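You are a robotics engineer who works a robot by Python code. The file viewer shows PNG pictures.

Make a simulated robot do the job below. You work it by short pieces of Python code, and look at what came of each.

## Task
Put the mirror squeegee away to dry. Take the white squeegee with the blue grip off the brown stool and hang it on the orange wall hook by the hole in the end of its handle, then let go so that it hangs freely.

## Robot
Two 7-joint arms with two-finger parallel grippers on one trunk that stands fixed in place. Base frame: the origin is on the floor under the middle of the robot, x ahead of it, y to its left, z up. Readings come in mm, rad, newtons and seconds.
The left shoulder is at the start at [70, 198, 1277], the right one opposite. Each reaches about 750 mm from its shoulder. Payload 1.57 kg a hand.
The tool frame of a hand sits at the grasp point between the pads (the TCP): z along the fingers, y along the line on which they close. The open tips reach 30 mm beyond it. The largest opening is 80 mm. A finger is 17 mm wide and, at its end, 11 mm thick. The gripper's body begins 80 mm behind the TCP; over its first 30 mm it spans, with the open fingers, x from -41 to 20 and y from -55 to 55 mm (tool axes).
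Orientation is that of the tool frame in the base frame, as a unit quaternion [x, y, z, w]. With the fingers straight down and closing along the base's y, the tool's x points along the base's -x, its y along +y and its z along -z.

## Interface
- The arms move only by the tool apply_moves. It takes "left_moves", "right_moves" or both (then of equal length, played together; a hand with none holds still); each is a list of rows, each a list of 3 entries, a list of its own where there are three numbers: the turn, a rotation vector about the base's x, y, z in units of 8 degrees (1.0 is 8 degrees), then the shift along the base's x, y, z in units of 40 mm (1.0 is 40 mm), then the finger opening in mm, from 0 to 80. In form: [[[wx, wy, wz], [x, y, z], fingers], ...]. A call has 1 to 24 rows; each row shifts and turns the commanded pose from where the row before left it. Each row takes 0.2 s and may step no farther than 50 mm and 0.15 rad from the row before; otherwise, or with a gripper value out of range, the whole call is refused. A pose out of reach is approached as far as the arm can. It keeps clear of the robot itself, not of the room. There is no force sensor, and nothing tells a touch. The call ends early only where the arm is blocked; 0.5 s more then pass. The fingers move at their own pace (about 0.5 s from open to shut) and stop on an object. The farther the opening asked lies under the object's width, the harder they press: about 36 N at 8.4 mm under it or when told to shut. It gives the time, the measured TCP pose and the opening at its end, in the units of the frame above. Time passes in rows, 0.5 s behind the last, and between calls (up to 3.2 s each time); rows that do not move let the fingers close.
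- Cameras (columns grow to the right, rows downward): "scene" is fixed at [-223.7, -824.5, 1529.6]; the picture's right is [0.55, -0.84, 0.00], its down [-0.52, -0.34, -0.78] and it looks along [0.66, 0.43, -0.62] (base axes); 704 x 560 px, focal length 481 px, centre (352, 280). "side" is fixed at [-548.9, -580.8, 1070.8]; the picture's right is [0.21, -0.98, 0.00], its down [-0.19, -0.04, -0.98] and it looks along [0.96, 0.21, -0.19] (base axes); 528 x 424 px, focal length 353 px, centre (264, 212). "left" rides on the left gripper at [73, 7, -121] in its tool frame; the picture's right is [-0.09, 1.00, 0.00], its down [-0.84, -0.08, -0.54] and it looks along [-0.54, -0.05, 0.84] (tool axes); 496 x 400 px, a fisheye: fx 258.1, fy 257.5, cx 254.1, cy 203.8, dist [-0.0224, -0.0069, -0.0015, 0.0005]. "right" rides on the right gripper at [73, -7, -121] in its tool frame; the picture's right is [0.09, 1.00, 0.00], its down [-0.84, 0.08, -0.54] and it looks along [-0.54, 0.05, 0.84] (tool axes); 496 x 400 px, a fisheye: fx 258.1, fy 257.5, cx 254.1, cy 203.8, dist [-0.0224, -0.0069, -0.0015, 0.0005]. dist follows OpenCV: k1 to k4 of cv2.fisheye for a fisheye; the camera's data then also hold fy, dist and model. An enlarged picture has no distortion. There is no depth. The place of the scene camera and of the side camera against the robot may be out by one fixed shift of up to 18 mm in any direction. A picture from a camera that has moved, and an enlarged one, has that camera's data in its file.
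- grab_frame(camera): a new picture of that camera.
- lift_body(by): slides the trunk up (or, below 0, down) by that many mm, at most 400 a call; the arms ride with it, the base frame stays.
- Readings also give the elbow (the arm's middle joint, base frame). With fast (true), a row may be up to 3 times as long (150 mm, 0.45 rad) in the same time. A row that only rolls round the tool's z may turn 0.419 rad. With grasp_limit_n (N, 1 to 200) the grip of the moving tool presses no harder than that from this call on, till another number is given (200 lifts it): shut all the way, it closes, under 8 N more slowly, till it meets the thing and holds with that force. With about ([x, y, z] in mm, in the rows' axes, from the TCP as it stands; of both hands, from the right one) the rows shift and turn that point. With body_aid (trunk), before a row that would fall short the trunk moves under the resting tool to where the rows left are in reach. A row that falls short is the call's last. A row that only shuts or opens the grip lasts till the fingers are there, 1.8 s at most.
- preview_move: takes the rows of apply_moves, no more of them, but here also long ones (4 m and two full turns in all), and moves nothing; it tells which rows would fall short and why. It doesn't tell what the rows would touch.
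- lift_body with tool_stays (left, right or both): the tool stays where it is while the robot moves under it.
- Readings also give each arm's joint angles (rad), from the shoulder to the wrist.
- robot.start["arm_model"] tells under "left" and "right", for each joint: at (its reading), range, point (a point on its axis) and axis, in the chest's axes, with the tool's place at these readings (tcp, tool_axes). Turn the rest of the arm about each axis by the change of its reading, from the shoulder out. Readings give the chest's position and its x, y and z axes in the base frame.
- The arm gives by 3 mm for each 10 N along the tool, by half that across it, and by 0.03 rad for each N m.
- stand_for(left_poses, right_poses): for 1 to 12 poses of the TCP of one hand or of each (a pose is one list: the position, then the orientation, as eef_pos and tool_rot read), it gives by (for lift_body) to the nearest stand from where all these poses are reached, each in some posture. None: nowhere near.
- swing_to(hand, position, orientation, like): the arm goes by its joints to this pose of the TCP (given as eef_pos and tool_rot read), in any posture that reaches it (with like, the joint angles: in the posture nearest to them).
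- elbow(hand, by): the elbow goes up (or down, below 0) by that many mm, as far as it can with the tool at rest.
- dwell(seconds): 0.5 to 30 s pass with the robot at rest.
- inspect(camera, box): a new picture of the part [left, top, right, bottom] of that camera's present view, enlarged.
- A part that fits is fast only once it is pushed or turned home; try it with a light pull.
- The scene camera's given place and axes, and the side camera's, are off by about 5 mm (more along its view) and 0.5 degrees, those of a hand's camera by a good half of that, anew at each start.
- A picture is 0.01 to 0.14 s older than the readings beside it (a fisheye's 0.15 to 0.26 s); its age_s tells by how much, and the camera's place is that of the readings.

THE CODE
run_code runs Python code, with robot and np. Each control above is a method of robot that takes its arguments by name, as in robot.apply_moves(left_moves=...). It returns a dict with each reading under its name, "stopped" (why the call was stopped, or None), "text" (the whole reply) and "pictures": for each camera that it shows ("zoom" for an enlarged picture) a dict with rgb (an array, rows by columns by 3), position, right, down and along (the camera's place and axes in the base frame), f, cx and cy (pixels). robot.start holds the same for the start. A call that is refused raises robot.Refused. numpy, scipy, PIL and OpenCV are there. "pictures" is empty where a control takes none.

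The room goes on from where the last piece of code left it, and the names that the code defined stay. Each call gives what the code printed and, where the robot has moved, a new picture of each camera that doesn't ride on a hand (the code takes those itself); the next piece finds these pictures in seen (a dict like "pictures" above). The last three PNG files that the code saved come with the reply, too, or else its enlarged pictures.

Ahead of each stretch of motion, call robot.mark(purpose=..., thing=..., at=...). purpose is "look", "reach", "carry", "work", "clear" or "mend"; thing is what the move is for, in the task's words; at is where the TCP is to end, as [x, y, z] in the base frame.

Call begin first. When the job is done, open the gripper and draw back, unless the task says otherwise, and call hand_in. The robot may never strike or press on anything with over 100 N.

Request:
begin()

```text
The code runs in /workdir/runs/start0.
clock: 0.0
left_eef_pos: [387.7, -49.3, 1294.7]
left_tool_rot: [-0.002, 1.0, 0.0, 0.0]
left_finger_gap: 80.0
left_joint angles: [2.238, 0.168, -1.503, 1.504, 2.225, -1.768, 1.429]
left_elbow: [267.6, 215.5, 1433.1]
right_eef_pos: [292.0, -449.2, 1302.9]
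right_tool_rot: [0.001, 1.0, 0.001, -0.001]
right_finger_gap: 79.8
right_joint angles: [1.936, -0.152, 1.018, 1.84, 1.011, 2.009, 1.223]
right_elbow: [299.6, -187.5, 1378.7]
trunk travel left (down, up): [-850.0, 90.0]
chest position: [3.6, -1.3, 1276.5]
chest axes: [[1.0, 0.0002, -0.0024], [-0.0002, 1.0, 0.001], [0.0024, -0.001, 1.0]]
at 0 s; pictures: scene, side
```

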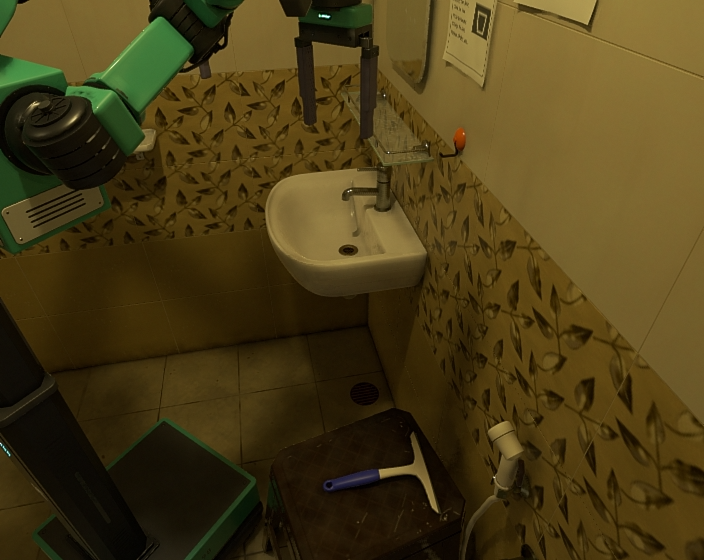

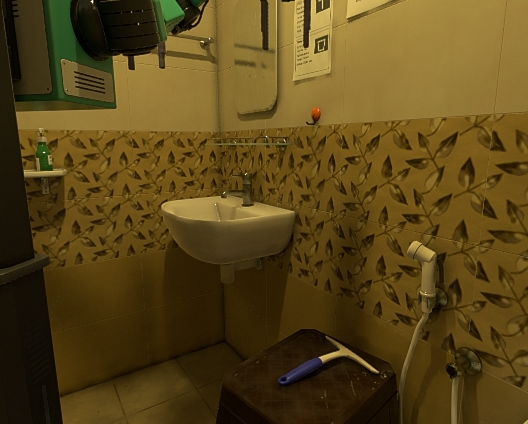

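```python
from PIL import Image
import json
print(robot.start.keys())
print(robot.start['text'])
print(robot.start['arm_model'])
def save(p,name):
    Image.fromarray(np.asarray(p['rgb']).astype(np.uint8)).save(name)
def meta(p): return {k:(np.round(v,4).tolist() if isinstance(v,(np.ndarray,list)) else v) for k,v in p.items() if k!='rgb'}
for c,p in robot.start['pictures'].items(): print(c,meta(p))
Z={}
Z['sq_scene']=robot.inspect(camera='scene',box=[305,410,465,540])['pictures']['zoom']
Z['sq_side']=robot.inspect(camera='side',box=[265,315,395,410])['pictures']['zoom']
Z['hk_scene']=robot.inspect(camera='scene',box=[420,110,490,175])['pictures']['zoom']
Z['hk_side']=robot.inspect(camera='side',box=[285,90,340,140])['pictures']['zoom']
for k,p in Z.items():
    print(k,p['rgb'].shape,meta(p)); save(p,k+'.png')
```

```text
dict_keys(['stopped', 'text', 'clock', 'left_eef_pos', 'left_tool_rot', 'left_finger_gap', 'left_joint angles', 'left_elbow', 'right_eef_pos', 'right_tool_rot', 'right_finger_gap', 'right_joint angles', 'right_elbow', 'trunk travel left (down, up)', 'chest position', 'chest axes', 'pictures', 'arm_model'])
clock: 0.0
left_eef_pos: [387.7, -49.3, 1294.7]
left_tool_rot: [-0.002, 1.0, 0.0, 0.0]
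left_finger_gap: 80.0
left_joint angles: [2.238, 0.168, -1.503, 1.504, 2.225, -1.768, 1.429]
left_elbow: [267.6, 215.5, 1433.1]
right_eef_pos: [292.0, -449.2, 1302.9]
right_tool_rot: [0.001, 1.0, 0.001, -0.001]
right_finger_gap: 79.8
right_joint angles: [1.936, -0.152, 1.018, 1.84, 1.011, 2.009, 1.223]
right_elbow: [299.6, -187.5, 1378.7]
trunk travel left (down, up): [-850.0, 90.0]
chest position: [3.6, -1.3, 1276.5]
chest axes: [[1.0, 0.0002, -0.0024], [-0.0002, 1.0, 0.001], [0.0024, -0.001, 1.0]]
{'left': {'at': [2.23664, 0.16825, -1.50273, 1.50378, 2.2246, -1.76767, 1.42925], 'range': [[-1.15192, 2.96706], [-0.40143, 2.56563], [-2.56563, 2.56563], [0.03491, 2.51327], [-2.86234, 2.86234], [-2.00713, 2.00713], [-3.00197, 3.00197]], 'point': [[66.9, 134.8, 0.3], [66.9, 199.7, 0.3], [124.9, 212.3, 46.0], [262.7, 214.3, 157.2], [296.8, 132.3, 192.0], [380.9, -47.5, 230.7], [381.1, -47.6, 175.7]], 'axis': [[0.0, -1.0, 0.001], [-0.6197, 0.0008, 0.7848], [-0.7738, -0.168, -0.6108], [0.6272, -0.0679, -0.7759], [-0.1405, 0.97, -0.1985], [-0.9896, -0.144, -0.0035], [-0.0039, 0.0024, 1.0]], 'slides': [False, False, False, False, False, False, False], 'tcp': [381.7, -48.0, 20.7], 'tool_axes': [[-1.0, -0.003, -0.0039], [-0.003, 1.0, -0.0024], [0.0039, -0.0024, -1.0]]}, 'right': {'at': [1.93505, -0.15254, 1.0177, 1.83975, 1.01055, 2.00905, 1.22278], 'range': [[-1.15192, 2.96706], [-0.40143, 2.56563], [-2.56563, 2.56563], [0.03491, 2.51327], [-2.86234, 2.86234], [-2.00713, 2.00713], [-3.00197, 3.00197]], 'point': [[66.9, -132.2, 0.6], [66.9, -197.0, 0.7], [136.0, -185.6, 27.2], [295.5, -182.4, 104.1], [291.4, -262.1, 156.3], [285.2, -446.7, 238.8], [285.4, -446.7, 183.8]], 'axis': [[0.0, -1.0, 0.001], [0.3586, -0.001, -0.9335], [0.9227, 0.1523, 0.3543], [0.3796, -0.5201, -0.7651], [-0.3105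, -0.8507, 0.4242], [0.94, -0.3412, 0.0038], [0.0036, -0.0011, -1.0]], 'slides': [False, False, False, False, False, False, False], 'tcp': [286.0, -446.9, 28.8], 'tool_axes': [[-1.0, 0.0001, -0.0036], [0.0001, 1.0, -0.0011], [0.0036, -0.0011, -1.0]]}}
scene {'position': [-223.7, -824.5, 1529.6], 'right': [0.5492, -0.8357, 0.0], 'down': [-0.5188, -0.341, -0.784], 'along': [0.6551, 0.4306, -0.6208], 'f': 480.6, 'cx': 352.0, 'cy': 280.0, 'age_s': 0.076}
right {'position': [220.2, -455.5, 1424.2], 'right': [-0.0934, 0.9956, 0.0015], 'down': [0.8372, 0.0776, 0.5414], 'along': [0.5389, 0.0518, -0.8408], 'f': 258.1, 'cx': 254.1, 'cy': 203.8, 'fy': 257.5, 'dist': [-0.0224, -0.0069, -0.0015, 0.0005], 'model': 'fisheye', 'age_s': 0.197}
left {'position': [313.6, -45.6, 1415.0], 'right': [0.0892, 0.996, 0.0008], 'down': [0.8373, -0.0754, 0.5415], 'along': [0.5394, -0.0477, -0.8407], 'f': 258.1, 'cx': 254.1, 'cy': 203.8, 'fy': 257.5, 'dist': [-0.0224, -0.0069, -0.0015, 0.0005], 'model': 'fisheye', 'age_s': 0.237}
side {'position': [-548.9, -580.8, 1070.8], 'right': [0.2094, -0.9778, 0.0], 'down': [-0.187, -0.0401, -0.9815], 'along': [0.9598, 0.2056, -0.1913], 'f': 353.0, 'cx': 264.0, 'cy': 212.0, 'age_s': 0.083}
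sq_scene (560, 704, 3) {'position': [-223.7, -824.5, 1529.6], 'right': [0.5492, -0.8357, 0.0], 'down': [-0.5188, -0.341, -0.784], 'along': [0.6551, 0.4306, -0.6208], 'f': 2070.3, 'cx': 209.8, 'cy': -560.0, 'age_s': 0.076}
sq_side (424, 528, 3) {'position': [-548.9, -580.8, 1070.8], 'right': [0.2094, -0.9778, 0.0], 'down': [-0.187, -0.0401, -0.9815], 'along': [0.9598, 0.2056, -0.1913], 'f': 1433.6, 'cx': -4.1, 'cy': -399.3, 'age_s': 0.083}
hk_scene (560, 704, 3) {'position': [-223.7, -824.5, 1529.6], 'right': [0.5492, -0.8357, 0.0], 'down': [-0.5188, -0.341, -0.784], 'along': [0.6551, 0.4306, -0.6208], 'f': 4140.7, 'cx': -535.4, 'cy': 1464.6, 'age_s': 0.076}
hk_side (424, 528, 3) {'position': [-548.9, -580.8, 1070.8], 'right': [0.2094, -0.9778, 0.0], 'down': [-0.187, -0.0401, -0.9815], 'along': [0.9598, 0.2056, -0.1913], 'f': 2993.2, 'cx': -147.3, 'cy': 1034.6, 'age_s': 0.083}
at 0 s; pictures: sq_side.png, hk_scene.png, hk_side.png
```

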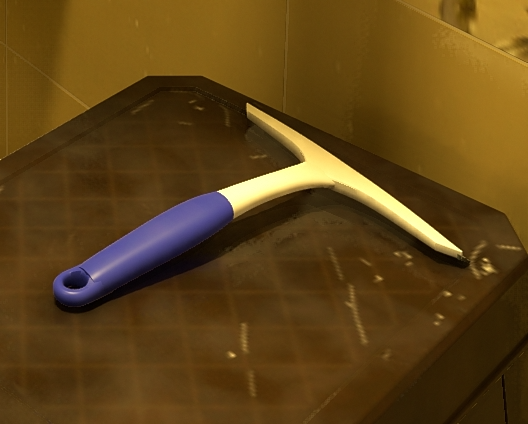

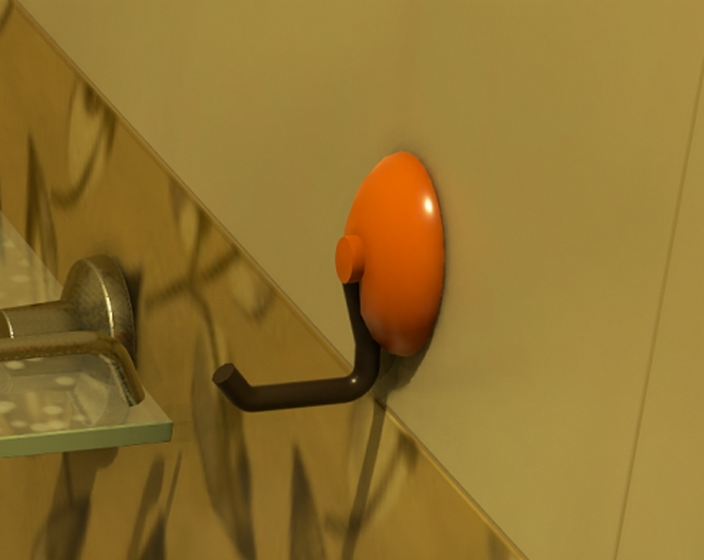

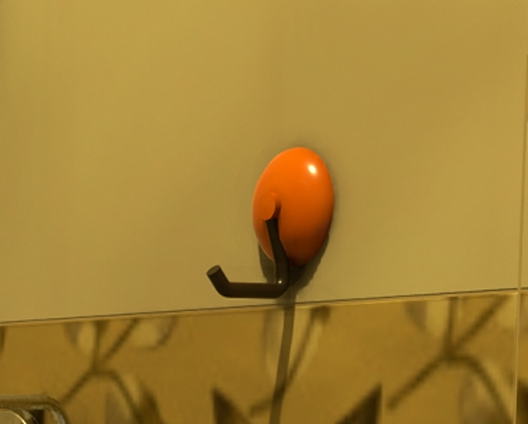

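View /workdir/runs/start0/sq_scene.png

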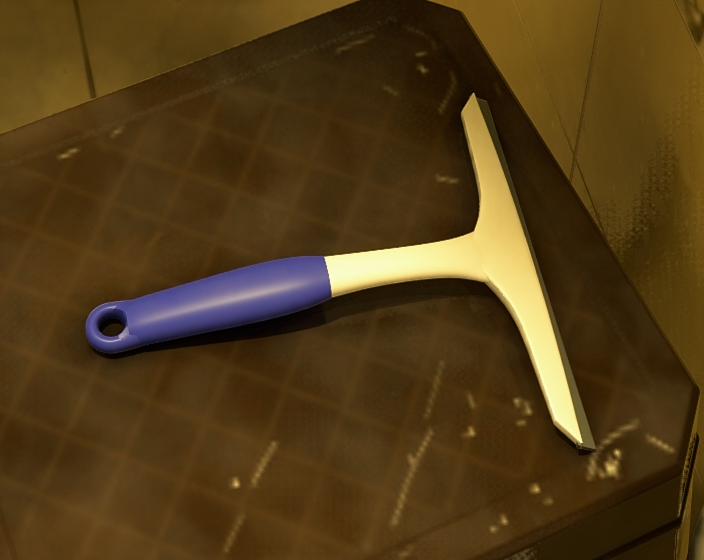

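```python
for c in ['left','right']:
    p=robot.grab_frame(camera=c)['pictures'][c]; Z[c+'0']=p
    Image.fromarray(p['rgb']).resize((992,800),Image.LANCZOS).save(c+'0.png')
```

```text
at 0 s; pictures: left0.png, right0.png
```

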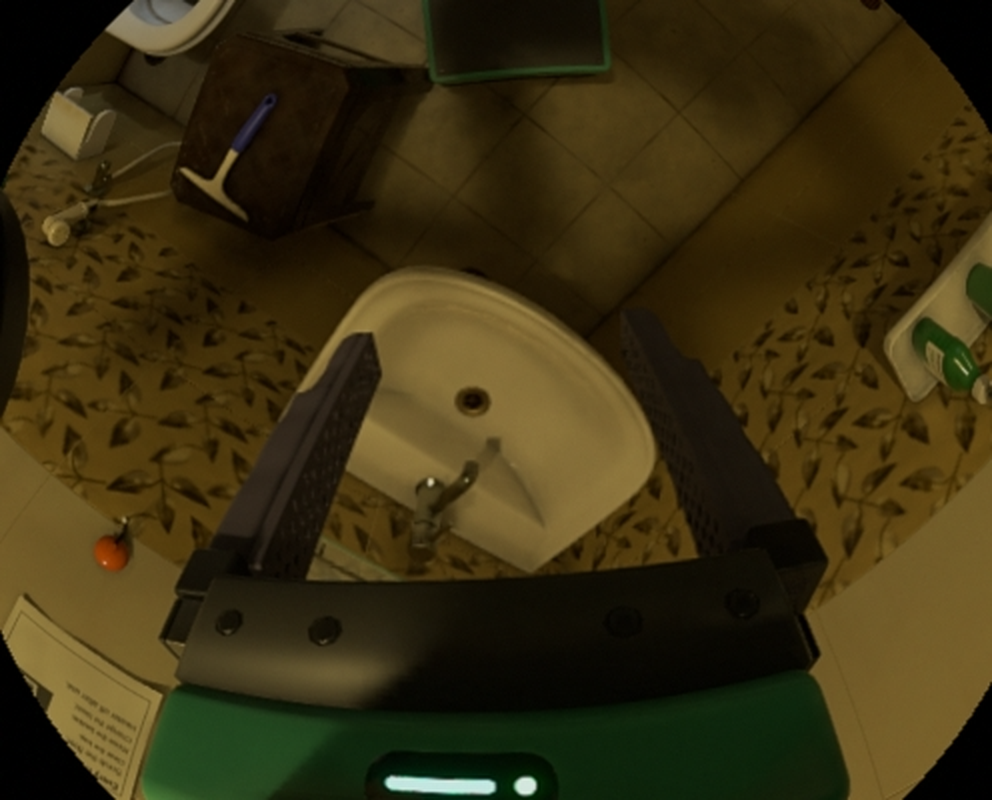

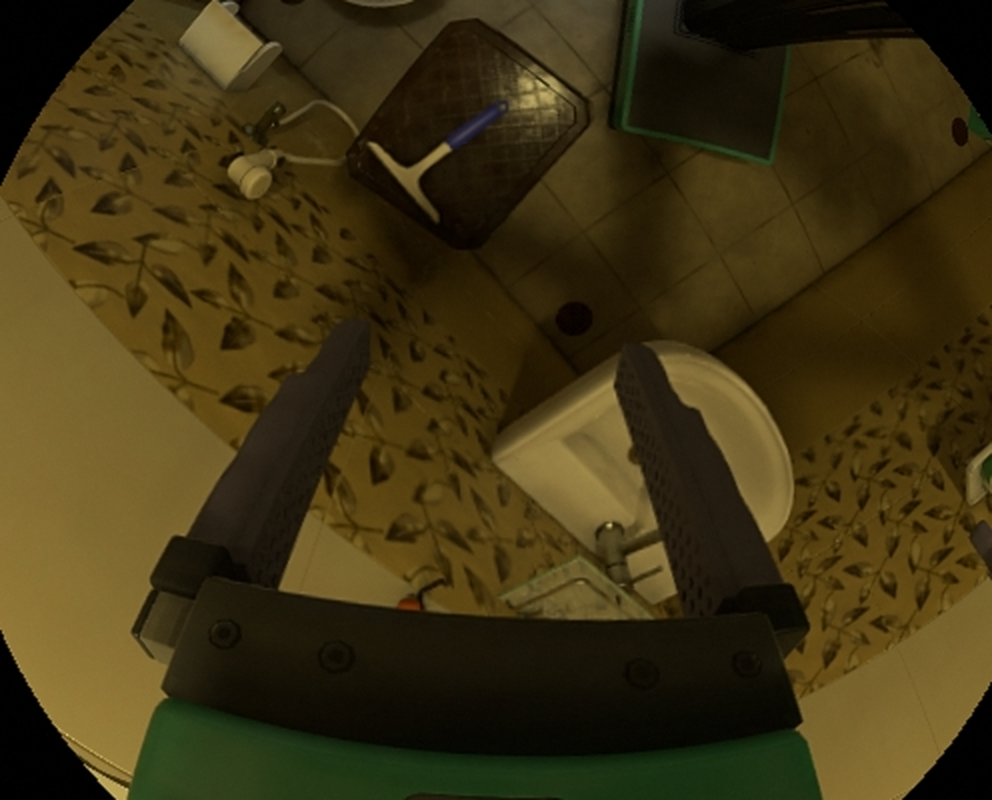

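```python
Z['sq_r']=robot.inspect(camera='right',box=[175,35,275,120])['pictures']['zoom']
Z['sq_l']=robot.inspect(camera='left',box=[75,35,165,120])['pictures']['zoom']
Z['hk_l']=robot.inspect(camera='left',box=[35,248,80,293])['pictures']['zoom']
Z['hk_r']=robot.inspect(camera='right',box=[190,272,235,312])['pictures']['zoom']
for k in ['sq_r','sq_l','hk_l','hk_r']:
    p=Z[k]
    print(k,p['rgb'].shape,meta(p)); save(p,k+'.png')
```

```text
sq_r (496, 496, 3) {'position': [220.2, -455.5, 1424.2], 'right': [-0.0934, 0.9956, 0.0015], 'down': [0.8372, 0.0776, 0.5414], 'along': [0.5389, 0.0518, -0.8408], 'f': 1035.8, 'cx': 395.5, 'cy': 846.8, 'age_s': 0.197}
sq_l (496, 496, 3) {'position': [313.6, -45.6, 1415.0], 'right': [0.0892, 0.996, 0.0008], 'down': [0.8373, -0.0754, 0.5415], 'along': [0.5394, -0.0477, -0.8407], 'f': 693.6, 'cx': 756.4, 'cy': 728.1, 'age_s': 0.237}
hk_l (496, 496, 3) {'position': [313.6, -45.6, 1415.0], 'right': [0.0892, 0.996, 0.0008], 'down': [0.8373, -0.0754, 0.5415], 'along': [0.5394, -0.0477, -0.8407], 'f': 1111.9, 'cx': 1413.2, 'cy': -157.3, 'age_s': 0.237}
hk_r (496, 496, 3) {'position': [220.2, -455.5, 1424.2], 'right': [-0.0934, 0.9956, 0.0015], 'down': [0.8372, 0.0776, 0.5414], 'along': [0.5389, 0.0518, -0.8408], 'f': 1850.3, 'cx': 570.0, 'cy': -429.7, 'age_s': 0.197}
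at 0 s; pictures: sq_l.png, hk_l.png, hk_r.png
```

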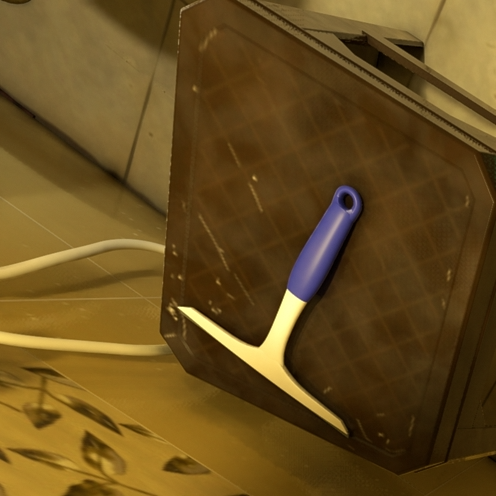

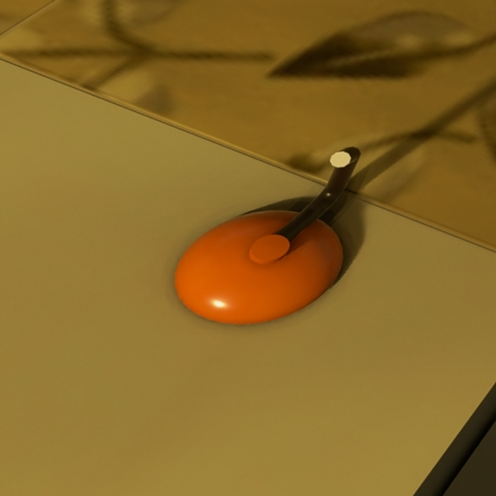

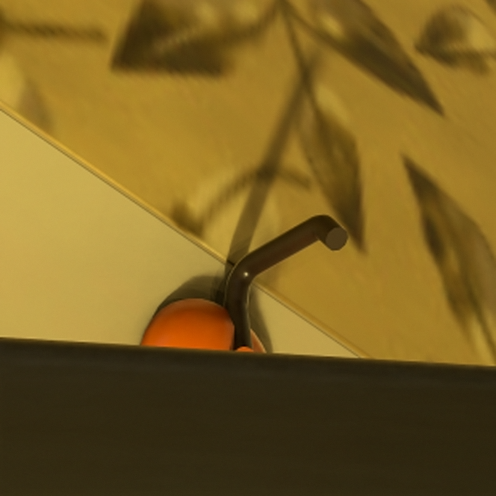

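View /workdir/runs/start0/sq_r.png

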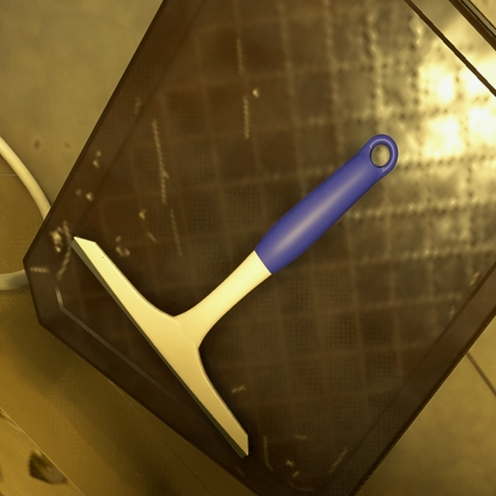

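```python
from scipy.spatial.transform import Rotation as R
import cv2
np.set_printoptions(precision=2,suppress=True,linewidth=160)
def ray(p,u,v):
    if p.get('model')=='fisheye':
        K=np.array([[p['f'],0,p['cx']],[0,p['fy'],p['cy']],[0,0,1.]])
        x,y=cv2.fisheye.undistortPoints(np.array([[[u,v]]],float),K,np.array(p['dist'],float)).ravel()
    else:
        x=(u-p['cx'])/p['f']; y=(v-p['cy'])/p['f']
    d=x*np.array(p['right'])+y*np.array(p['down'])+np.array(p['along'])
    return np.array(p['position'],float),d/np.linalg.norm(d)
def proj(p,X):
    d=np.array(X,float)-np.array(p['position']); c=np.array([d@np.array(p['right']),d@np.array(p['down']),d@np.array(p['along'])])
    if p.get('model')=='fisheye':
        r=np.hypot(c[0],c[1]); th=np.arctan2(r,c[2]); k=p['dist']
        td=th*(1+k[0]*th**2+k[1]*th**4+k[2]*th**6+k[3]*th**8)
        return np.array([p['cx']+p['f']*td*c[0]/r,p['cy']+p['fy']*td*c[1]/r])
    return np.array([p['cx']+p['f']*c[0]/c[2],p['cy']+p['f']*c[1]/c[2]])
def tri(obs,pr=True):
    A=np.zeros((3,3));b=np.zeros(3);rs=[]
    for k,u,v in obs:
        o,d=ray(Z[k],u,v); M=np.eye(3)-np.outer(d,d); A+=M;b+=M@o; rs.append((o,M))
    X=np.linalg.solve(A,b)
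    return X,[round(float(np.linalg.norm(M@(X-o))),1) for o,M in rs]
pts={
'hole':[('sq_scene',111,323),('sq_side',74,280),('sq_r',380,155),('sq_l',346,201)],
'gripend':[('sq_scene',328,275),('sq_side',227,202),('sq_r',263,262),('sq_l',297,295)],
'bladeA':[('sq_scene',473,94),('sq_side',247,103),('sq_r',247,454),('sq_l',348,435)],
'bladeB':[('sq_scene',582,444),('sq_side',462,253),('sq_r',75,238),('sq_l',178,308)],
'tip':[('hk_scene',224,373),('hk_side',213,271),('hk_l',340,159),('hk_r',336,238)],
'bend1':[('hk_scene',247,399),('hk_side',226,290),('hk_l',351,156),('hk_r',321,225)],
'bend2':[('hk_scene',362,385),('hk_side',280,290),('hk_r',241,277)],
'knob':[('hk_scene',346,260),('hk_side',270,207),('hk_l',269,249)],
}
P={}
for k,o in pts.items():
    P[k],e=tri(o); print(k,P[k],e, '| fixed only',tri(o[:2]), '| hands', tri(o[2:]) if len(o)==4 else '')
```

```text
hole [ 208.08 -468.98  506.41] [8.8, 2.9, 3.1, 4.1] | fixed only (array([ 217.56, -469.02,  498.69]), [4.5, 4.5]) | hands (array([ 205.33, -466.81,  505.08]), [0.5, 0.5])
gripend [ 284.97 -552.71  518.85] [9.3, 2.1, 4.2, 6.0] | fixed only (array([ 295.18, -555.04,  513.12]), [3.3, 3.3]) | hands (array([ 281.68, -550.1 ,  514.21]), [0.6, 0.6])
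bladeA [ 430.05 -562.23  506.23] [9.8, 3.2, 3.9, 5.4] | fixed only (array([ 444.47, -562.96,  497.87]), [4.1, 4.1]) | hands (array([ 427.89, -562.03,  497.69]), [0.2, 0.2])
bladeB [ 283.95 -698.39  504.94] [10.4, 2.9, 5.0, 5.1] | fixed only (array([ 296.17, -701.88,  497.09]), [4.2, 4.2]) | hands (array([ 280.57, -695.63,  502.01]), [0.1, 0.1])
tip [ 604.81 -475.68 1135.67] [10.6, 4.6, 7.6, 2.2] | fixed only (array([ 626.85, -471.77, 1136.44]), [3.1, 3.1]) | hands (array([ 603.79, -475.96, 1130.35]), [2.8, 2.8])
bend1 [ 609.73 -480.08 1128.9 ] [10.3, 4.5, 7.2, 2.5] | fixed only (array([ 631.15, -476.45, 1129.62]), [3.1, 3.1]) | hands (array([ 608.83, -480.37, 1123.54]), [2.3, 2.3])
bend2 [ 633.94 -499.48 1131.03] [7.2, 5.4, 5.5] | fixed only (array([ 651.77, -495.7 , 1130.32]), [3.4, 3.4]) | hands 
knob [ 624.37 -494.19 1160.35] [9.5, 4.0, 8.4] | fixed only (array([ 644.9 , -490.91, 1161.26]), [2.7, 2.7]) | hands
at 0 s; pictures: none, as the robot has not moved
```

```python
Z['end_scene']=robot.inspect(camera='scene',box=[318,460,388,505])['pictures']['zoom']
Z['end_side']=robot.inspect(camera='side',box=[272,345,332,393])['pictures']['zoom']
Z['fin_scene']=robot.inspect(camera='scene',box=[280,20,400,150])['pictures']['zoom']
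Z['fin_side']=robot.inspect(camera='side',box=[235,0,335,70])['pictures']['zoom']
Z['sink_scene']=robot.inspect(camera='scene',box=[250,70,510,310])['pictures']['zoom']
Z['sink_side']=robot.inspect(camera='side',box=[150,90,370,290])['pictures']['zoom']
Z['sink_r']=robot.inspect(camera='right',box=[235,160,405,320])['pictures']['zoom']
Z['sink_l']=robot.inspect(camera='left',box=[140,120,340,300])['pictures']['zoom']
for k in ['sink_r','sink_l','sink_scene','sink_side','fin_scene','fin_side','end_scene','end_side']:
    save(Z[k],k+'.png')
Z['scene0']=robot.start['pictures']['scene'];Z['side0']=robot.start['pictures']['side']
```

```text
at 0 s; pictures: fin_side.png, end_scene.png, end_side.png
```

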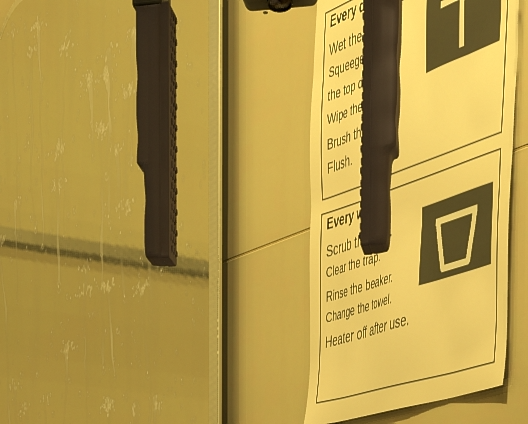

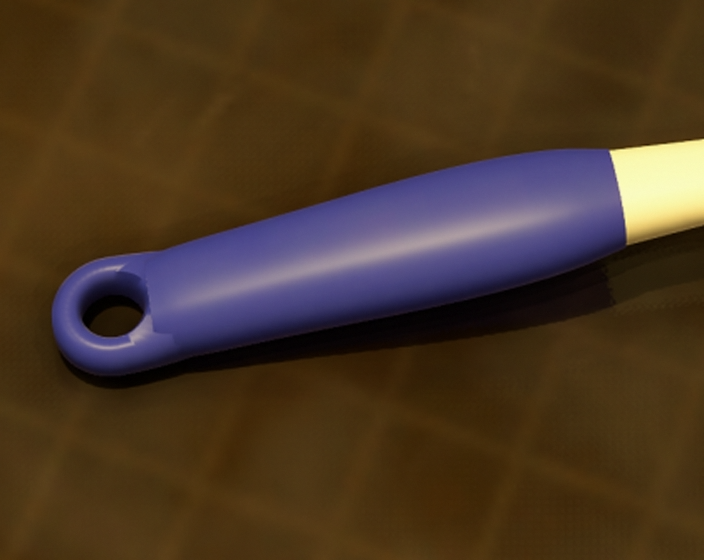

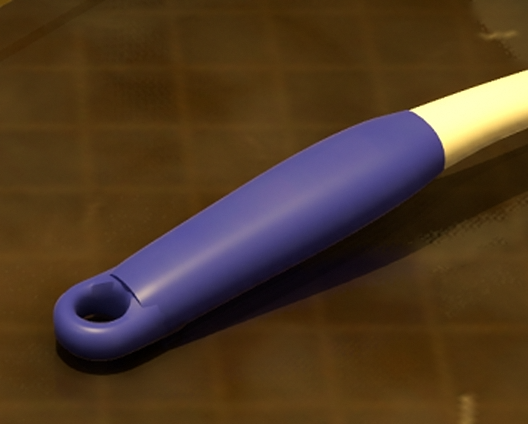

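View /workdir/runs/start0/fin_scene.png

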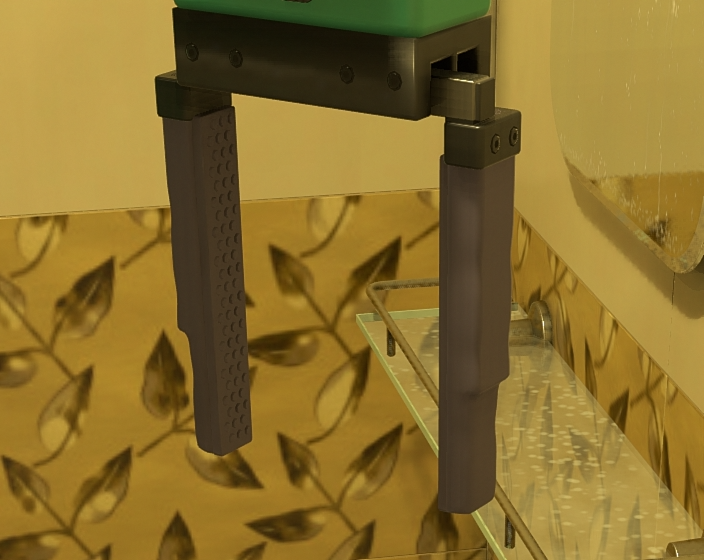

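View /workdir/runs/start0/sink_scene.png

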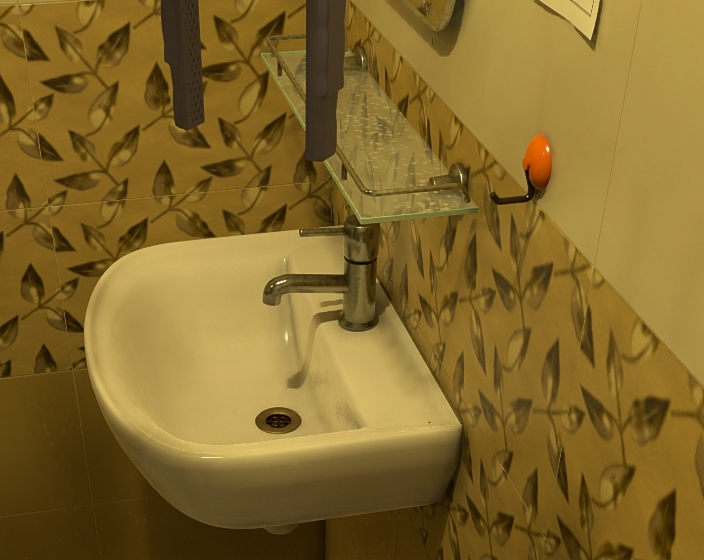

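View /workdir/runs/start0/sink_side.png

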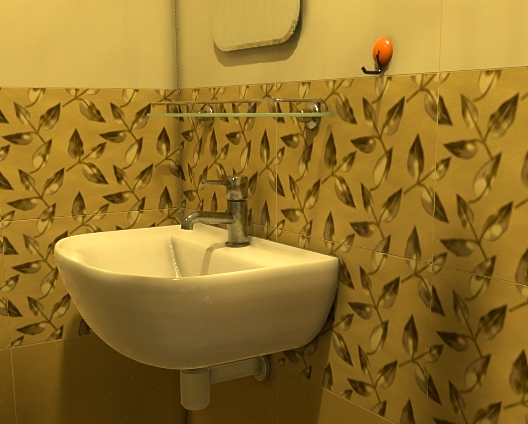

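View /workdir/runs/start0/sink_r.png

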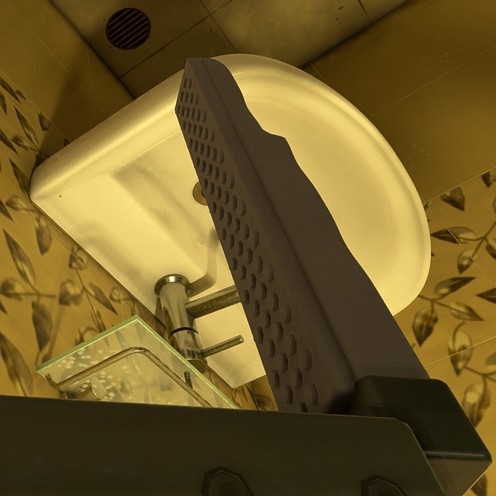

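View /workdir/runs/start0/sink_l.png

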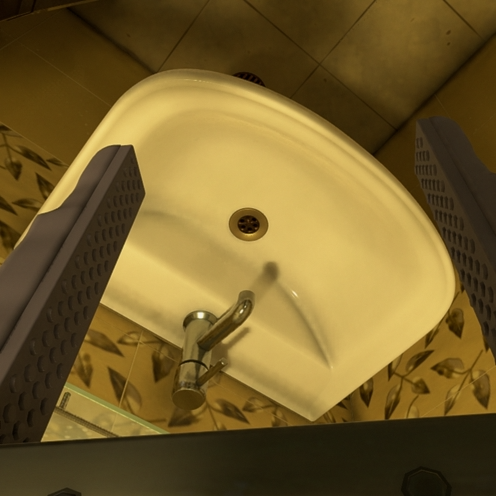

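```python
from scipy.optimize import least_squares
pts.update({
'shelfW':[('sink_scene',478,208),('sink_side',335,112),('sink_r',36,372)],
'shelfF':[('sink_scene',360,219),('sink_r',136,316)],
'drain':[('sink_scene',279,420),('sink_l',249,224)],
'lever':[('sink_scene',301,232),('sink_side',203,182),('sink_r',241,340),('sink_l',222,365)],
'speck':[('sink_scene',429,422),('sink_r',60,195)],
'stoolmark':[('sq_scene',235,483),('sq_side',231,355),('sq_r',256,93),('sq_l',252,186)],
})
known={'fL':([292,-449.2+45.5,1272.9],[('fin_side',161,264),('fin_scene',225,445)]),
       'fR':([292,-449.2-45.5,1272.9],[('fin_side',375,251),('fin_scene',466,502)])}
def camof(k):
    return 'scene' if 'scene' in k else 'side' if 'side' in k else 'right' if k.endswith('_r') or k.startswith('right') else 'left'
cams=['scene','side','right','left']
def adj(p,dt,dr):
    q=dict(p); Rm=R.from_rotvec(dr).as_matrix()
    q['position']=np.array(p['position'])+dt
    for a in ['right','down','along']: q[a]=Rm@np.array(p[a])
    return q
names=list(pts)
X0=np.concatenate([np.zeros(3+24)]+[tri(pts[n])[0] for n in names])
def camp(x,k):
    c=camof(k);i=cams.index(c); dt=x[3+6*i:6+6*i]+(x[:3] if i<2 else 0); return adj(Z[k],dt,x[6+6*i:9+6*i]/1000)
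def res(x):
    r=list(x[:3]/10)
    for i in range(4):
        r+=list(x[3+6*i:6+6*i]/(3.5 if i<2 else 1.8)); r+=list(x[6+6*i:9+6*i]/(5.5 if i<2 else 4))
    def add(X,obs,s):
        for k,u,v in obs:
            p=camp(x,k); o,d=ray(p,u,v); w=X-o; e=w-d*(d@w); r.extend(e/s)
    for j,n in enumerate(names): add(x[27+3*j:30+3*j],pts[n],1.0)
    for n,(X,obs) in known.items(): add(np.array(X),obs,1.2)
    return np.array(r)
sol=least_squares(res,X0); x=sol.x; BA=x.copy()
print('cost',sol.cost,'shift',x[:3])
for i,c in enumerate(cams): print(c,x[3+6*i:9+6*i])
C=np.linalg.inv(sol.jac.T@sol.jac)
for j,n in enumerate(names):
    P[n]=x[27+3*j:30+3*j]; 
    errs=[]
    for k,u,v in pts[n]:
        o,d=ray(camp(x,k),u,v); w=P[n]-o; errs.append(round(float(np.linalg.norm(w-d*(d@w))),1))
    print(n,P[n],errs,np.sqrt(np.diag(C)[27+3*j:30+3*j]))
def onz(k,u,v,z):
    o,d=ray(camp(BA,k),u,v); return o+d*(z-o[2])/d[2]
print('sink rim')
for uv in [(170,70),(250,84),(330,120),(410,190),(455,280),(440,325),(315,420),(100,130)]: print(onz('sink_l',*uv,P['speck'][2]))
```

```text
cost 39.879927638759206 shift [  2.14   8.43 -11.69]
scene [-1.09  3.72 -2.4   4.58  3.87 -0.61]
side [ 1.35 -2.69  0.97  1.56 -5.9  -5.03]
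right [-1.5   0.8  -2.89 -0.46  2.48  6.39]
left [-0.31  1.3   1.18 -2.27  2.36 -4.05]
hole [ 201.9  -465.94  511.4 ] [0.5, 0.4, 0.7, 1.0] [2.4  2.03 4.44]
gripend [ 278.01 -548.57  523.62] [0.4, 2.0, 0.5, 2.0] [2.5  2.14 4.4 ]
bladeA [ 421.66 -557.87  511.1 ] [0.1, 0.6, 0.7, 1.0] [2.85 2.22 4.55]
bladeB [ 276.79 -692.17  510.41] [0.7, 0.4, 0.7, 0.9] [2.62 2.57 4.62]
tip [ 597.61 -472.75 1132.44] [0.4, 0.4, 0.7, 0.5] [2.25 1.3  1.4 ]
bend1 [ 602.43 -477.09 1125.74] [0.2, 0.2, 0.2, 0.2] [2.28 1.32 1.43]
bend2 [ 622.79 -495.97 1126.58] [0.6, 0.6, 0.7] [2.8  1.39 1.56]
knob [ 615.68 -491.19 1156.35] [0.2, 0.2, 0.2] [2.36 1.38 1.38]
shelfW [ 700.93 -418.19 1068.81] [0.8, 1.2, 1.0] [3.35 1.55 1.93]
shelfF [ 615.25 -339.81 1071.17] [0.3, 0.3] [4.25 2.17 2.98]
drain [ 763.35 -146.11  686.22] [1.3, 1.3] [4.18 2.32 4.45]
lever [ 790.45 -164.7   943.17] [1.4, 1.0, 0.8, 2.0] [3.64 2.01 2.65]
speck [ 688.79 -392.35  820.98] [0.2, 0.2] [4.28 2.01 4.07]
stoolmark [ 175.27 -559.94  499.24] [1.4, 1.9, 1.6, 4.7] [2.46 2.21 4.59]
sink rim
[ 482.02 -184.83  820.98]
[ 504.71 -102.98  820.98]
[553.1  -20.25 820.98]
[649.57  69.62 820.98]
[790.17 131.49 820.98]
[867.62 115.88 820.98]
[1050.47  -70.19  820.98]
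[ 541.13 -276.33  820.98]
at 0 s; pictures: none, as the robot has not moved
```

```python
obs=[('hk_scene',20,2),('hk_scene',527,558),('hk_side',0,322),('hk_side',520,289),('hk_l',0,58),('hk_l',496,250),('hk_r',0,105),('hk_r',365,355),('sink_side',180,88),('sink_side',528,67),('sink_scene',352,5),('sink_scene',704,384)]
def rl(q):
    a,d0,z=q; n=np.array([np.cos(a),np.sin(a),0]); t=np.array([-n[1],n[0],0]); p0=n*d0+np.array([0,0,z]); r=[]
    for k,u,v in obs:
        o,d=ray(camp(BA,k),u,v); c=np.cross(d,t); r.append((p0-o)@c/np.linalg.norm(c))
    return r
s=least_squares(rl,[np.radians(-43),800,1115]); print(np.degrees(s.x[0]),s.x[1:],np.round(s.fun,1))
a=s.x[0]; W=np.array([np.cos(a),np.sin(a),0]); T=np.array([-W[1],W[0],0]); WD=s.x[1]
for n in P: print(n,'wall dist',round(WD-P[n]@W,1),'along',round(P[n]@T,1),'z',round(P[n][2],1))
h=P['hole']-P['gripend']; h[2]=0; h/=np.linalg.norm(h); print(h,np.degrees(np.arctan2(h[1],h[0])))
def quat(xa,za):
    za=np.array(za,float);za/=np.linalg.norm(za); xa=np.array(xa,float); xa-=za*(xa@za); xa/=np.linalg.norm(xa)
    return R.from_matrix(np.c_[xa,np.cross(za,xa),za])
Rg=quat(h,[0,0,-1]); pg=P['hole']-h*75; pg[2]=532
Rh=quat([0,0,1],W); ph=P['tip']-np.array([0,0,75])-W*10
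print(pg,ph)
print(robot.stand_for(right_poses=[list(pg)+list(Rg.as_quat()),list(ph)+list(Rh.as_quat())])['text'])
print(robot.stand_for(right_poses=[list(pg)+list(Rg.as_quat())])['text'])
```

```text
-44.611144629189816 [ 796.02 1122.19] [-1.9 -0.3 -0.2  0.7  1.1  1.2  0.3  0.5 -3.1  1.6  0.1 -0.4]
hole wall dist 325.1 along -189.9 z 511.4
gripend wall dist 212.9 along -195.3 z 523.6
bladeA wall dist 104.1 along -101.0 z 511.1
bladeB wall dist 112.9 along -298.4 z 510.4
tip wall dist 38.6 along 83.2 z 1132.4
bend1 wall dist 32.1 along 83.4 z 1125.7
bend2 wall dist 4.3 along 84.3 z 1126.6
knob wall dist 12.8 along 82.7 z 1156.4
shelfW wall dist 3.3 along 194.6 z 1068.8
shelfF wall dist 119.4 along 190.2 z 1071.2
drain wall dist 150.0 along 432.1 z 686.2
lever wall dist 117.6 along 437.9 z 943.2
speck wall dist 30.1 along 204.4 z 821.0
stoolmark wall dist 278.0 along -275.5 z 499.2
[-0.68  0.74  0.  ] 132.64796572946736
[ 252.71 -521.1   532.  ] [ 590.5  -465.72 1057.44]
by: -300.0
by: -300.0
at 0 s; pictures: scene, side
```

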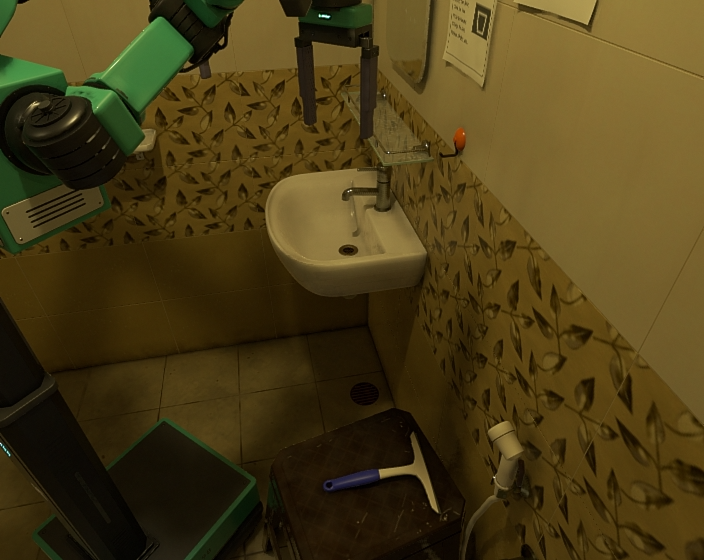

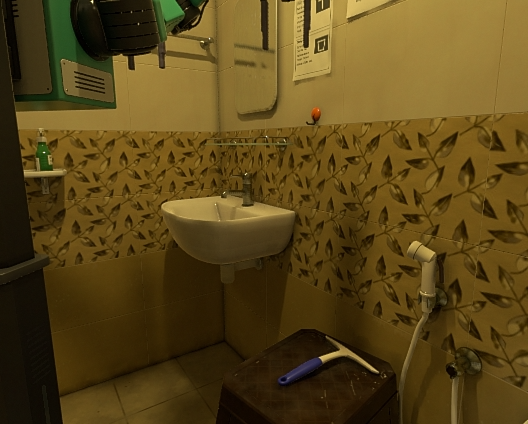

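```python
AM=robot.start['arm_model']['right']
def fk(q,chest=np.array([3.6,-1.3,1276.5])):
    Rm=np.eye(3); t=np.zeros(3); pts_=[];axs=[]
    for i in range(7):
        p=np.array(AM['point'][i]); a=np.array(AM['axis'][i]); a=a/np.linalg.norm(a)
        pts_.append(Rm@p+t+chest); axs.append(Rm@a)
        Ri=R.from_rotvec(a*(q[i]-AM['at'][i])).as_matrix()
        t=t+Rm@(p-Ri@p); Rm=Rm@Ri
    return Rm@np.array(AM['tcp'])+t+chest, R.from_matrix(Rm@np.array(AM['tool_axes']).T), np.array(pts_),np.array(axs)
lo,hi=np.array(AM['range']).T
def ik(p,Rt,q0,chest,w=2.0):
    def r(q):
        a,b,_,_=fk(q,chest); return np.r_[a-p,(b*Rt.inv()).as_rotvec()*300,(q-q0)*w]
    s=least_squares(r,np.clip(q0,lo+0.03,hi-0.03),bounds=(lo+0.02,hi-0.02)); return s.x,np.linalg.norm(s.fun[:6])
q0=np.array(robot.start['right_joint angles'])
print(fk(q0)[0])
UP=np.array([0,0,1.])
from scipy.spatial.transform import Slerp
for dz in [-300,-340]:
  ch=np.array([3.6,-1.3,1276.5+dz]); p0,R0,_,_=fk(q0,ch); q=q0.copy()
  sl=Slerp([0,1],R.concatenate([R0,Rg]))
  for s_ in np.linspace(0,1,13)[1:]:
    q,e=ik(p0+(pg-p0)*s_,sl(s_),q,ch)
  qg=q; print(dz,'grasp',q,round(e,1),fk(q,ch)[2][3])
  Rpre=R.from_rotvec(T*np.radians(14))*Rh; ppre=P['tip']-Rpre.apply([80,0,24+60])
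  for sign in [1,-1]:
    q=qg.copy(); print(' sign',sign)
    for s_ in np.linspace(0,1,17)[1:]:
        ang=np.degrees(np.arctan2(h[1],h[0]))-np.degrees(np.arctan2(W[1],W[0]))  # ~177
        tot=-ang if sign<0 else 360-ang
        Rt=R.from_rotvec(-T*np.radians(76)*s_)*R.from_rotvec(UP*np.radians(tot)*s_)*Rg
        pp=pg+(ppre-pg)*np.array([s_**2,s_**2,1-(1-s_)**1.5])
        q,e=ik(pp,Rt,q,ch)
        if int(round(s_*16))%4==0: print('  ',round(s_,2),q,round(e,1),fk(q,ch)[2][3])
    print('  ',np.degrees((Rt*Rpre.inv()).magnitude()))
```

```text
[ 289.52 -448.32 1305.38]
-300 grasp [1.17 0.13 2.13 1.67 2.05 1.15 1.95] 0.0 [ 290.14 -255.24  869.06]
 sign 1
   0.25 [ 1.32 -0.17  1.75  2.31  2.23  1.52  1.  ] 0.0 [ 312.14 -183.7   909.58]
   0.5 [ 1.12 -0.22  1.18  2.49  2.32  1.87  0.48] 0.1 [ 299.8  -168.69  878.6 ]
   0.75 [ 1.06 -0.19  0.74  2.39  2.39  1.82  0.08] 0.0 [ 297.79 -169.67  873.78]
   1.0 [ 0.95 -0.07  0.39  2.09  2.49  1.49 -0.2 ] 0.0 [ 289.18 -190.51  853.51]
   2.1630110350673238e-14
 sign -1
   0.25 [ 1.65 -0.12  1.91  2.32  2.08  1.25  2.42] 0.0 [ 321.5  -194.73  989.57]
   0.5 [ 2.95 -0.12  2.21  2.49  1.77  0.27  2.98] 12.0 [ 134.58 -191.3  1220.09]
   0.75 [ 2.95 -0.3   2.54  2.23  2.84  0.07  2.98] 49.5 [ 139.47 -139.98 1211.71]
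   1.0 [2.95 0.24 2.55 2.1  2.84 0.77 2.98] 210.7 [ 138.73 -272.89 1207.28]
   3.5701637753809225e-14
-340 grasp [1.25 0.1  2.05 1.79 2.   1.23 1.92] 0.0 [ 300.17 -247.47  847.7 ]
 sign 1
   0.25 [ 1.4  -0.16  1.64  2.34  2.08  1.56  0.99] 0.0 [ 317.72 -186.21  893.49]
   0.5 [ 1.44 -0.3   1.16  2.47  2.01  1.73  0.36] 0.0 [ 316.1  -148.95  916.79]
   0.75 [ 1.38 -0.38  0.8   2.33  2.1   1.66 -0.08] 0.0 [ 309.06 -123.94  910.19]
   1.0 [ 1.19 -0.34  0.54  2.03  2.27  1.35 -0.41] 0.0 [ 302.96 -129.23  871.12]
   2.1630110350673238e-14
 sign -1
   0.25 [ 1.68 -0.15  1.76  2.35  1.95  1.33  2.47] 0.0 [ 320.65 -188.2   959.35]
   0.5 [ 2.95 -0.18  2.16  2.49  1.76  0.33  2.98] 31.8 [ 133.4  -175.76 1179.46]
   0.75 [ 2.95 -0.31  2.54  2.1   2.84 -0.09  2.98] 63.3 [ 139.36 -137.41 1171.09]
   1.0 [2.95 0.17 2.55 1.97 2.84 0.6  2.98] 222.0 [ 139.58 -256.67 1171.66]
   3.5701637753809225e-14
at 0 s; pictures: none, as the robot has not moved
```

```python
robot.mark(purpose='reach',thing='white squeegee with the blue grip',at=[256,-525,533])
r=robot.lift_body(by=-300); print(r['text']); last=r
def state(r): return np.array(r['right_eef_pos']),R.from_quat(r['right_tool_rot'])
def box_around(p,Xs,pad):
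    uv=np.array([proj(p,X) for X in Xs]); a=uv.min(0)-pad;b=uv.max(0)+pad
    H,Wd=p['rgb'].shape[:2]
    return [int(max(0,a[0])),int(max(0,a[1])),int(min(Wd,b[0])),int(min(H,b[1]))]
Z['right1']=robot.grab_frame(camera='right')['pictures']['right']
Z['sq1_r']=robot.inspect(camera='right',box=box_around(Z['right1'],[P[n] for n in ['hole','bladeA','bladeB']],14))['pictures']['zoom']; save(Z['sq1_r'],'sq1_r.png')
Z['left1']=robot.grab_frame(camera='left')['pictures']['left']; save(Z['left1'],'left1.png')
print(meta(Z['sq1_r']))
for n in ['hole','gripend','bladeA','bladeB','stoolmark']: print(n,proj(camp(BA,'sq1_r'),P[n]))
```

```text
clock: 4.1
left_eef_pos: [389.6, -50.3, 995.5]
left_tool_rot: [-0.002, 1.0, 0.0, 0.0]
left_finger_gap: 80.0
left_joint angles: [2.236, 0.166, -1.504, 1.503, 2.224, -1.766, 1.428]
left_elbow: [264.8, 212.4, 1133.7]
right_eef_pos: [292.9, -450.4, 1003.2]
right_tool_rot: [0.001, 1.0, 0.001, -0.001]
right_finger_gap: 79.8
right_joint angles: [1.934, -0.152, 1.021, 1.838, 1.012, 2.007, 1.225]
right_elbow: [298.1, -182.9, 1081.6]
trunk travel left (down, up): [-550.0, 390.0]
chest position: [2.1, -2.1, 978.8]
chest axes: [[1.0, 0.0, -0.0025], [0.0, 1.0, 0.0011], [0.0025, -0.0011, 1.0]]
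{'position': [219.1, -456.0, 1123.5], 'right': [-0.0904, 0.9959, 0.0026], 'down': [0.8387, 0.0747, 0.5395], 'along': [0.5371, 0.051, -0.842], 'f': 770.4, 'cx': 457.7, 'cy': 659.4, 'age_s': 0.189}
hole [441.5  138.33]
gripend [312.26 256.44]
bladeA [303.79 454.23]
bladeB [106.72 230.11]
stoolmark [299.76  72.18]
at 4 s; pictures: scene, side, sq1_r.png, left1.png
```

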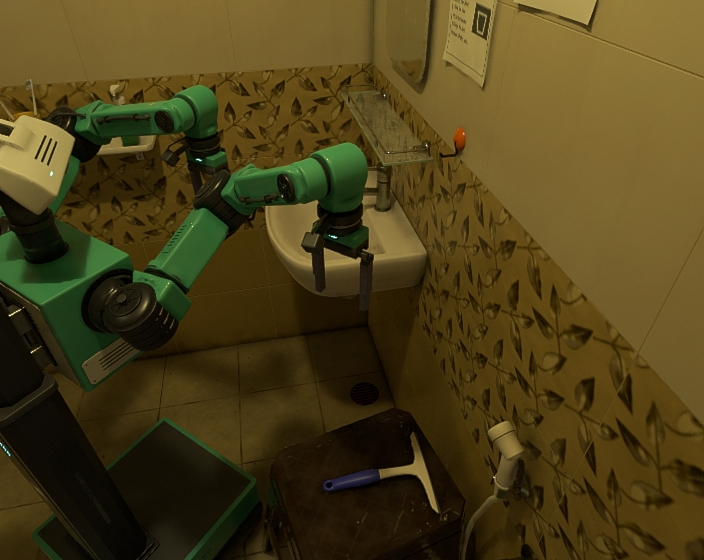

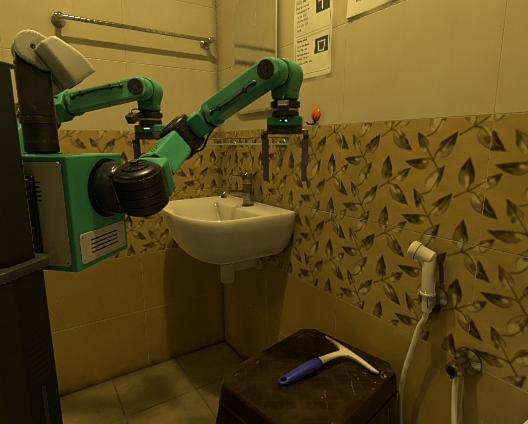

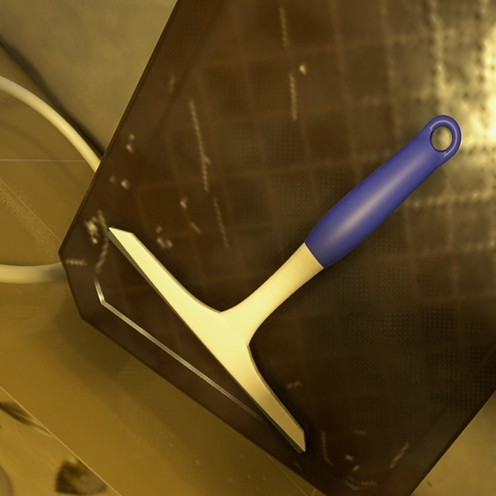

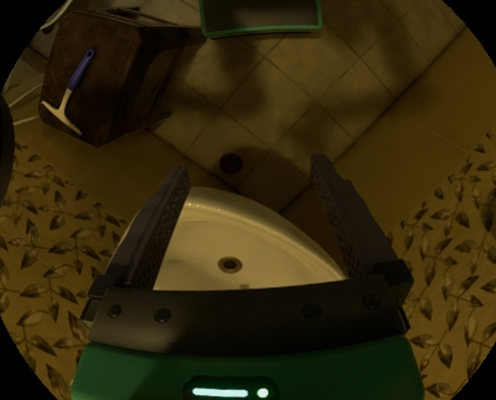

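```python
def rows_from(p0,R0,poses,fing):
    rows=[];p,Rc=np.array(p0,float),R0
    if np.isscalar(fing): fing=[fing]*len(poses)
    for (pn,Rn),f in zip(poses,fing):
        w=(Rn*Rc.inv()).as_rotvec(); d=np.array(pn)-p
        rows.append([(np.degrees(w)/8).tolist(),(d/40).tolist(),float(f)]); p,Rc=np.array(pn,float),Rn
    return rows
def maxstep(rows): return max(np.linalg.norm(r[1])*40 for r in rows),max(np.radians(np.linalg.norm(r[0])*8) for r in rows)
def ease(n,a=0.25):
    t=(np.arange(n)+0.5)/n; v=np.minimum(1,np.minimum(t,1-t)/a); v=np.sin(v*np.pi/2); return np.cumsum(v)/v.sum()
p0,R0=state(last)
pg=P['hole']-h*80; pg[2]=533
ppg=pg+UP*65
sl=Slerp([0,1],R.concatenate([R0,Rg]))
S=np.clip(ease(12),0,1)
poses=[(p0+(ppg-p0)*np.array([1-(1-s)**1.4,1-(1-s)**1.4,s]),sl(1-(1-s)**1.2)) for s in S]
rows_down=rows_from(p0,R0,poses,np.interp(S,[0,0.7],[80,56])); print(maxstep(rows_down),pg)
print(robot.preview_move(right_moves=rows_down)['text'])
def carry_R(s,tot,pitch,Rs): return R.from_rotvec(-T*np.radians(pitch)*s)*R.from_rotvec(UP*np.radians(tot)*s)*Rs
ang=np.degrees(np.arctan2(h[1],h[0]))-np.degrees(np.arctan2(W[1],W[0]))
Rpre=R.from_rotvec(T*np.radians(14))*Rh; ppre=P['tip']-Rpre.apply([80,0,24+60])
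poses2=[(ppg,Rg),(pg,Rg),(pg+UP*60,Rg)]
for s in np.linspace(0,1,17)[1:]:
    poses2.append((pg+UP*60+(ppre-pg-UP*60)*np.array([s**1.3,s**1.3,1-(1-s)**1.2]),carry_R(s,360-ang,76,Rg)))
poses2.append((P['tip']-Rpre.apply([80,0,24-15]),Rpre))
poses2.append((P['bend1']+W*10-Rh.apply([80,0,24]),Rh))
print(robot.preview_move(right_moves=rows_from(p0,R0,poses2,56))['text'])
```

```text
(np.float64(42.404574064907045), np.float64(0.09476900569309306)) [ 256.1  -524.78  533.  ]
every row is in reach
right hand would fall short: row 12, 14, 15, 16, 17, 18, 19, 20, 21 (row 12: the arm would meet the robot's body; short by 16.0 mm and 0.087 rad; another posture of the arm reaches the last pose; with body_aid the robot looks for a place from which the rows are in reach)
at 4 s; pictures: scene, side
```

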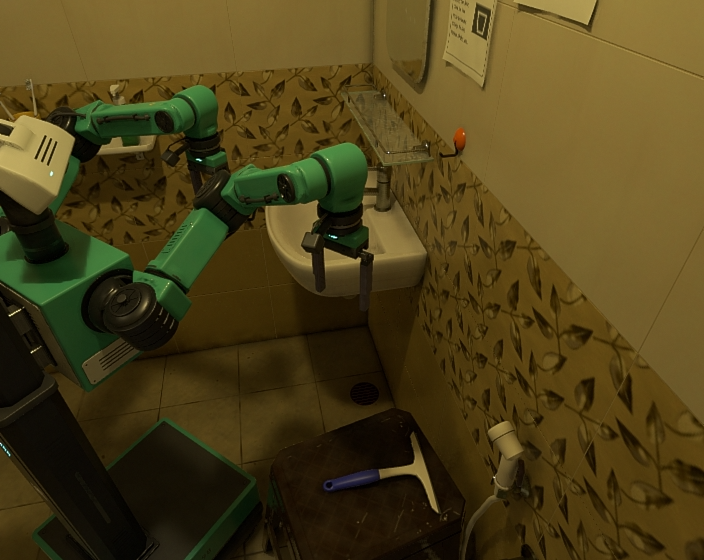

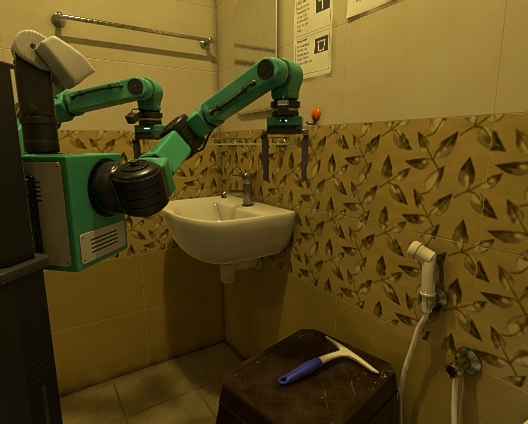

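```python
def wtz(X): X=np.array(X); return np.array([WD-X@W,X@T,X[2]])
def xyz(w,t,z): return W*(WD-w)+T*t+UP*z
SQ=np.array([[-140,100,28],[-140,-100,28],[-125,100,20],[-125,-100,20],[93,0,24],[0,0,30],[0,55,-80],[0,-55,-80],[90,0,-121]])
def clear(poses):
    mw=1e9;ms=1e9;msh=1e9
    for p,Rt in poses:
        for X in Rt.apply(SQ)+p:
            w,t,z=wtz(X); mw=min(mw,w)
            ms=min(ms,np.linalg.norm([max(0,w-410),max(0,185-t),max(0,z-830)]))
            msh=min(msh,np.linalg.norm([max(0,w-122),max(0,188-t),max(0,z-1100,1060-z)]))
    return round(mw),round(ms),round(msh)
def sm(x): x=np.clip(x,0,1); return x*x*(3-2*x)
def carry_path(pS,RS,pE,tot,pitch,ye,ps,tp,zp,wb,n=16,S=None):
    w0=wtz(pS+RS.apply([0,0,-210])); RE=R.from_rotvec(-T*np.radians(pitch))*R.from_rotvec(UP*np.radians(tot))*RS
    w1=wtz(pE+RE.apply([0,0,-210])); out=[]
    for s in (np.linspace(0,1,n+1)[1:] if S is None else S):
        y=min(1,s/ye); y=0.5*y+0.5*sm(y); pi=np.clip((s-ps)/(1-ps),0,1); pi=0.5*pi+0.5*sm(pi)
        Rt=R.from_rotvec(-T*np.radians(pitch)*pi)*R.from_rotvec(UP*np.radians(tot)*y)*RS
        wr=w0+(w1-w0)*np.array([s**3,s**tp,1-(1-s)**zp]); wr[0]-=wb*np.sin(np.pi*s)
        out.append((xyz(*wr)+Rt.apply([0,0,210]),Rt))
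    return out
tail=[(P['tip']-Rpre.apply([80,0,24-15]),Rpre),(P['bend1']+W*10-Rh.apply([80,0,24]),Rh),(P['bend1']-W*70-Rh.apply([80,0,24]),Rh)]
import itertools
for ye,ps,tp,zp,wb in [(0.8,0.3,1,1.2,0),(0.8,0.3,2,1.5,20),(0.7,0.4,3,2,20),(0.9,0.3,0.8,1,20),(0.7,0.5,1,2,30),(1,0.1,2,1.5,0)]:
    cp=carry_path(pg+UP*50,Rg,ppre,360-ang,76,ye,ps,tp,zp,wb)
    print((ye,ps,tp,zp,wb),clear(cp),robot.preview_move(right_moves=rows_from(p0,R0,[(ppg,Rg),(pg,Rg),(pg+UP*50,Rg)]+cp+tail,56))['text'])
```

```text
(0.8, 0.3, 1, 1.2, 0) (46, 48, 105) every row is in reach
(0.8, 0.3, 2, 1.5, 20) (32, 87, 105) every row is in reach
(0.7, 0.4, 3, 2, 20) (40, 98, 105) every row is in reach
(0.9, 0.3, 0.8, 1, 20) (36, 12, 100) every row is in reach
(0.7, 0.5, 1, 2, 30) (42, 59, 102) every row is in reach
(1, 0.1, 2, 1.5, 0) (22, 99, 105) every row is in reach
at 4 s; pictures: scene, side
```

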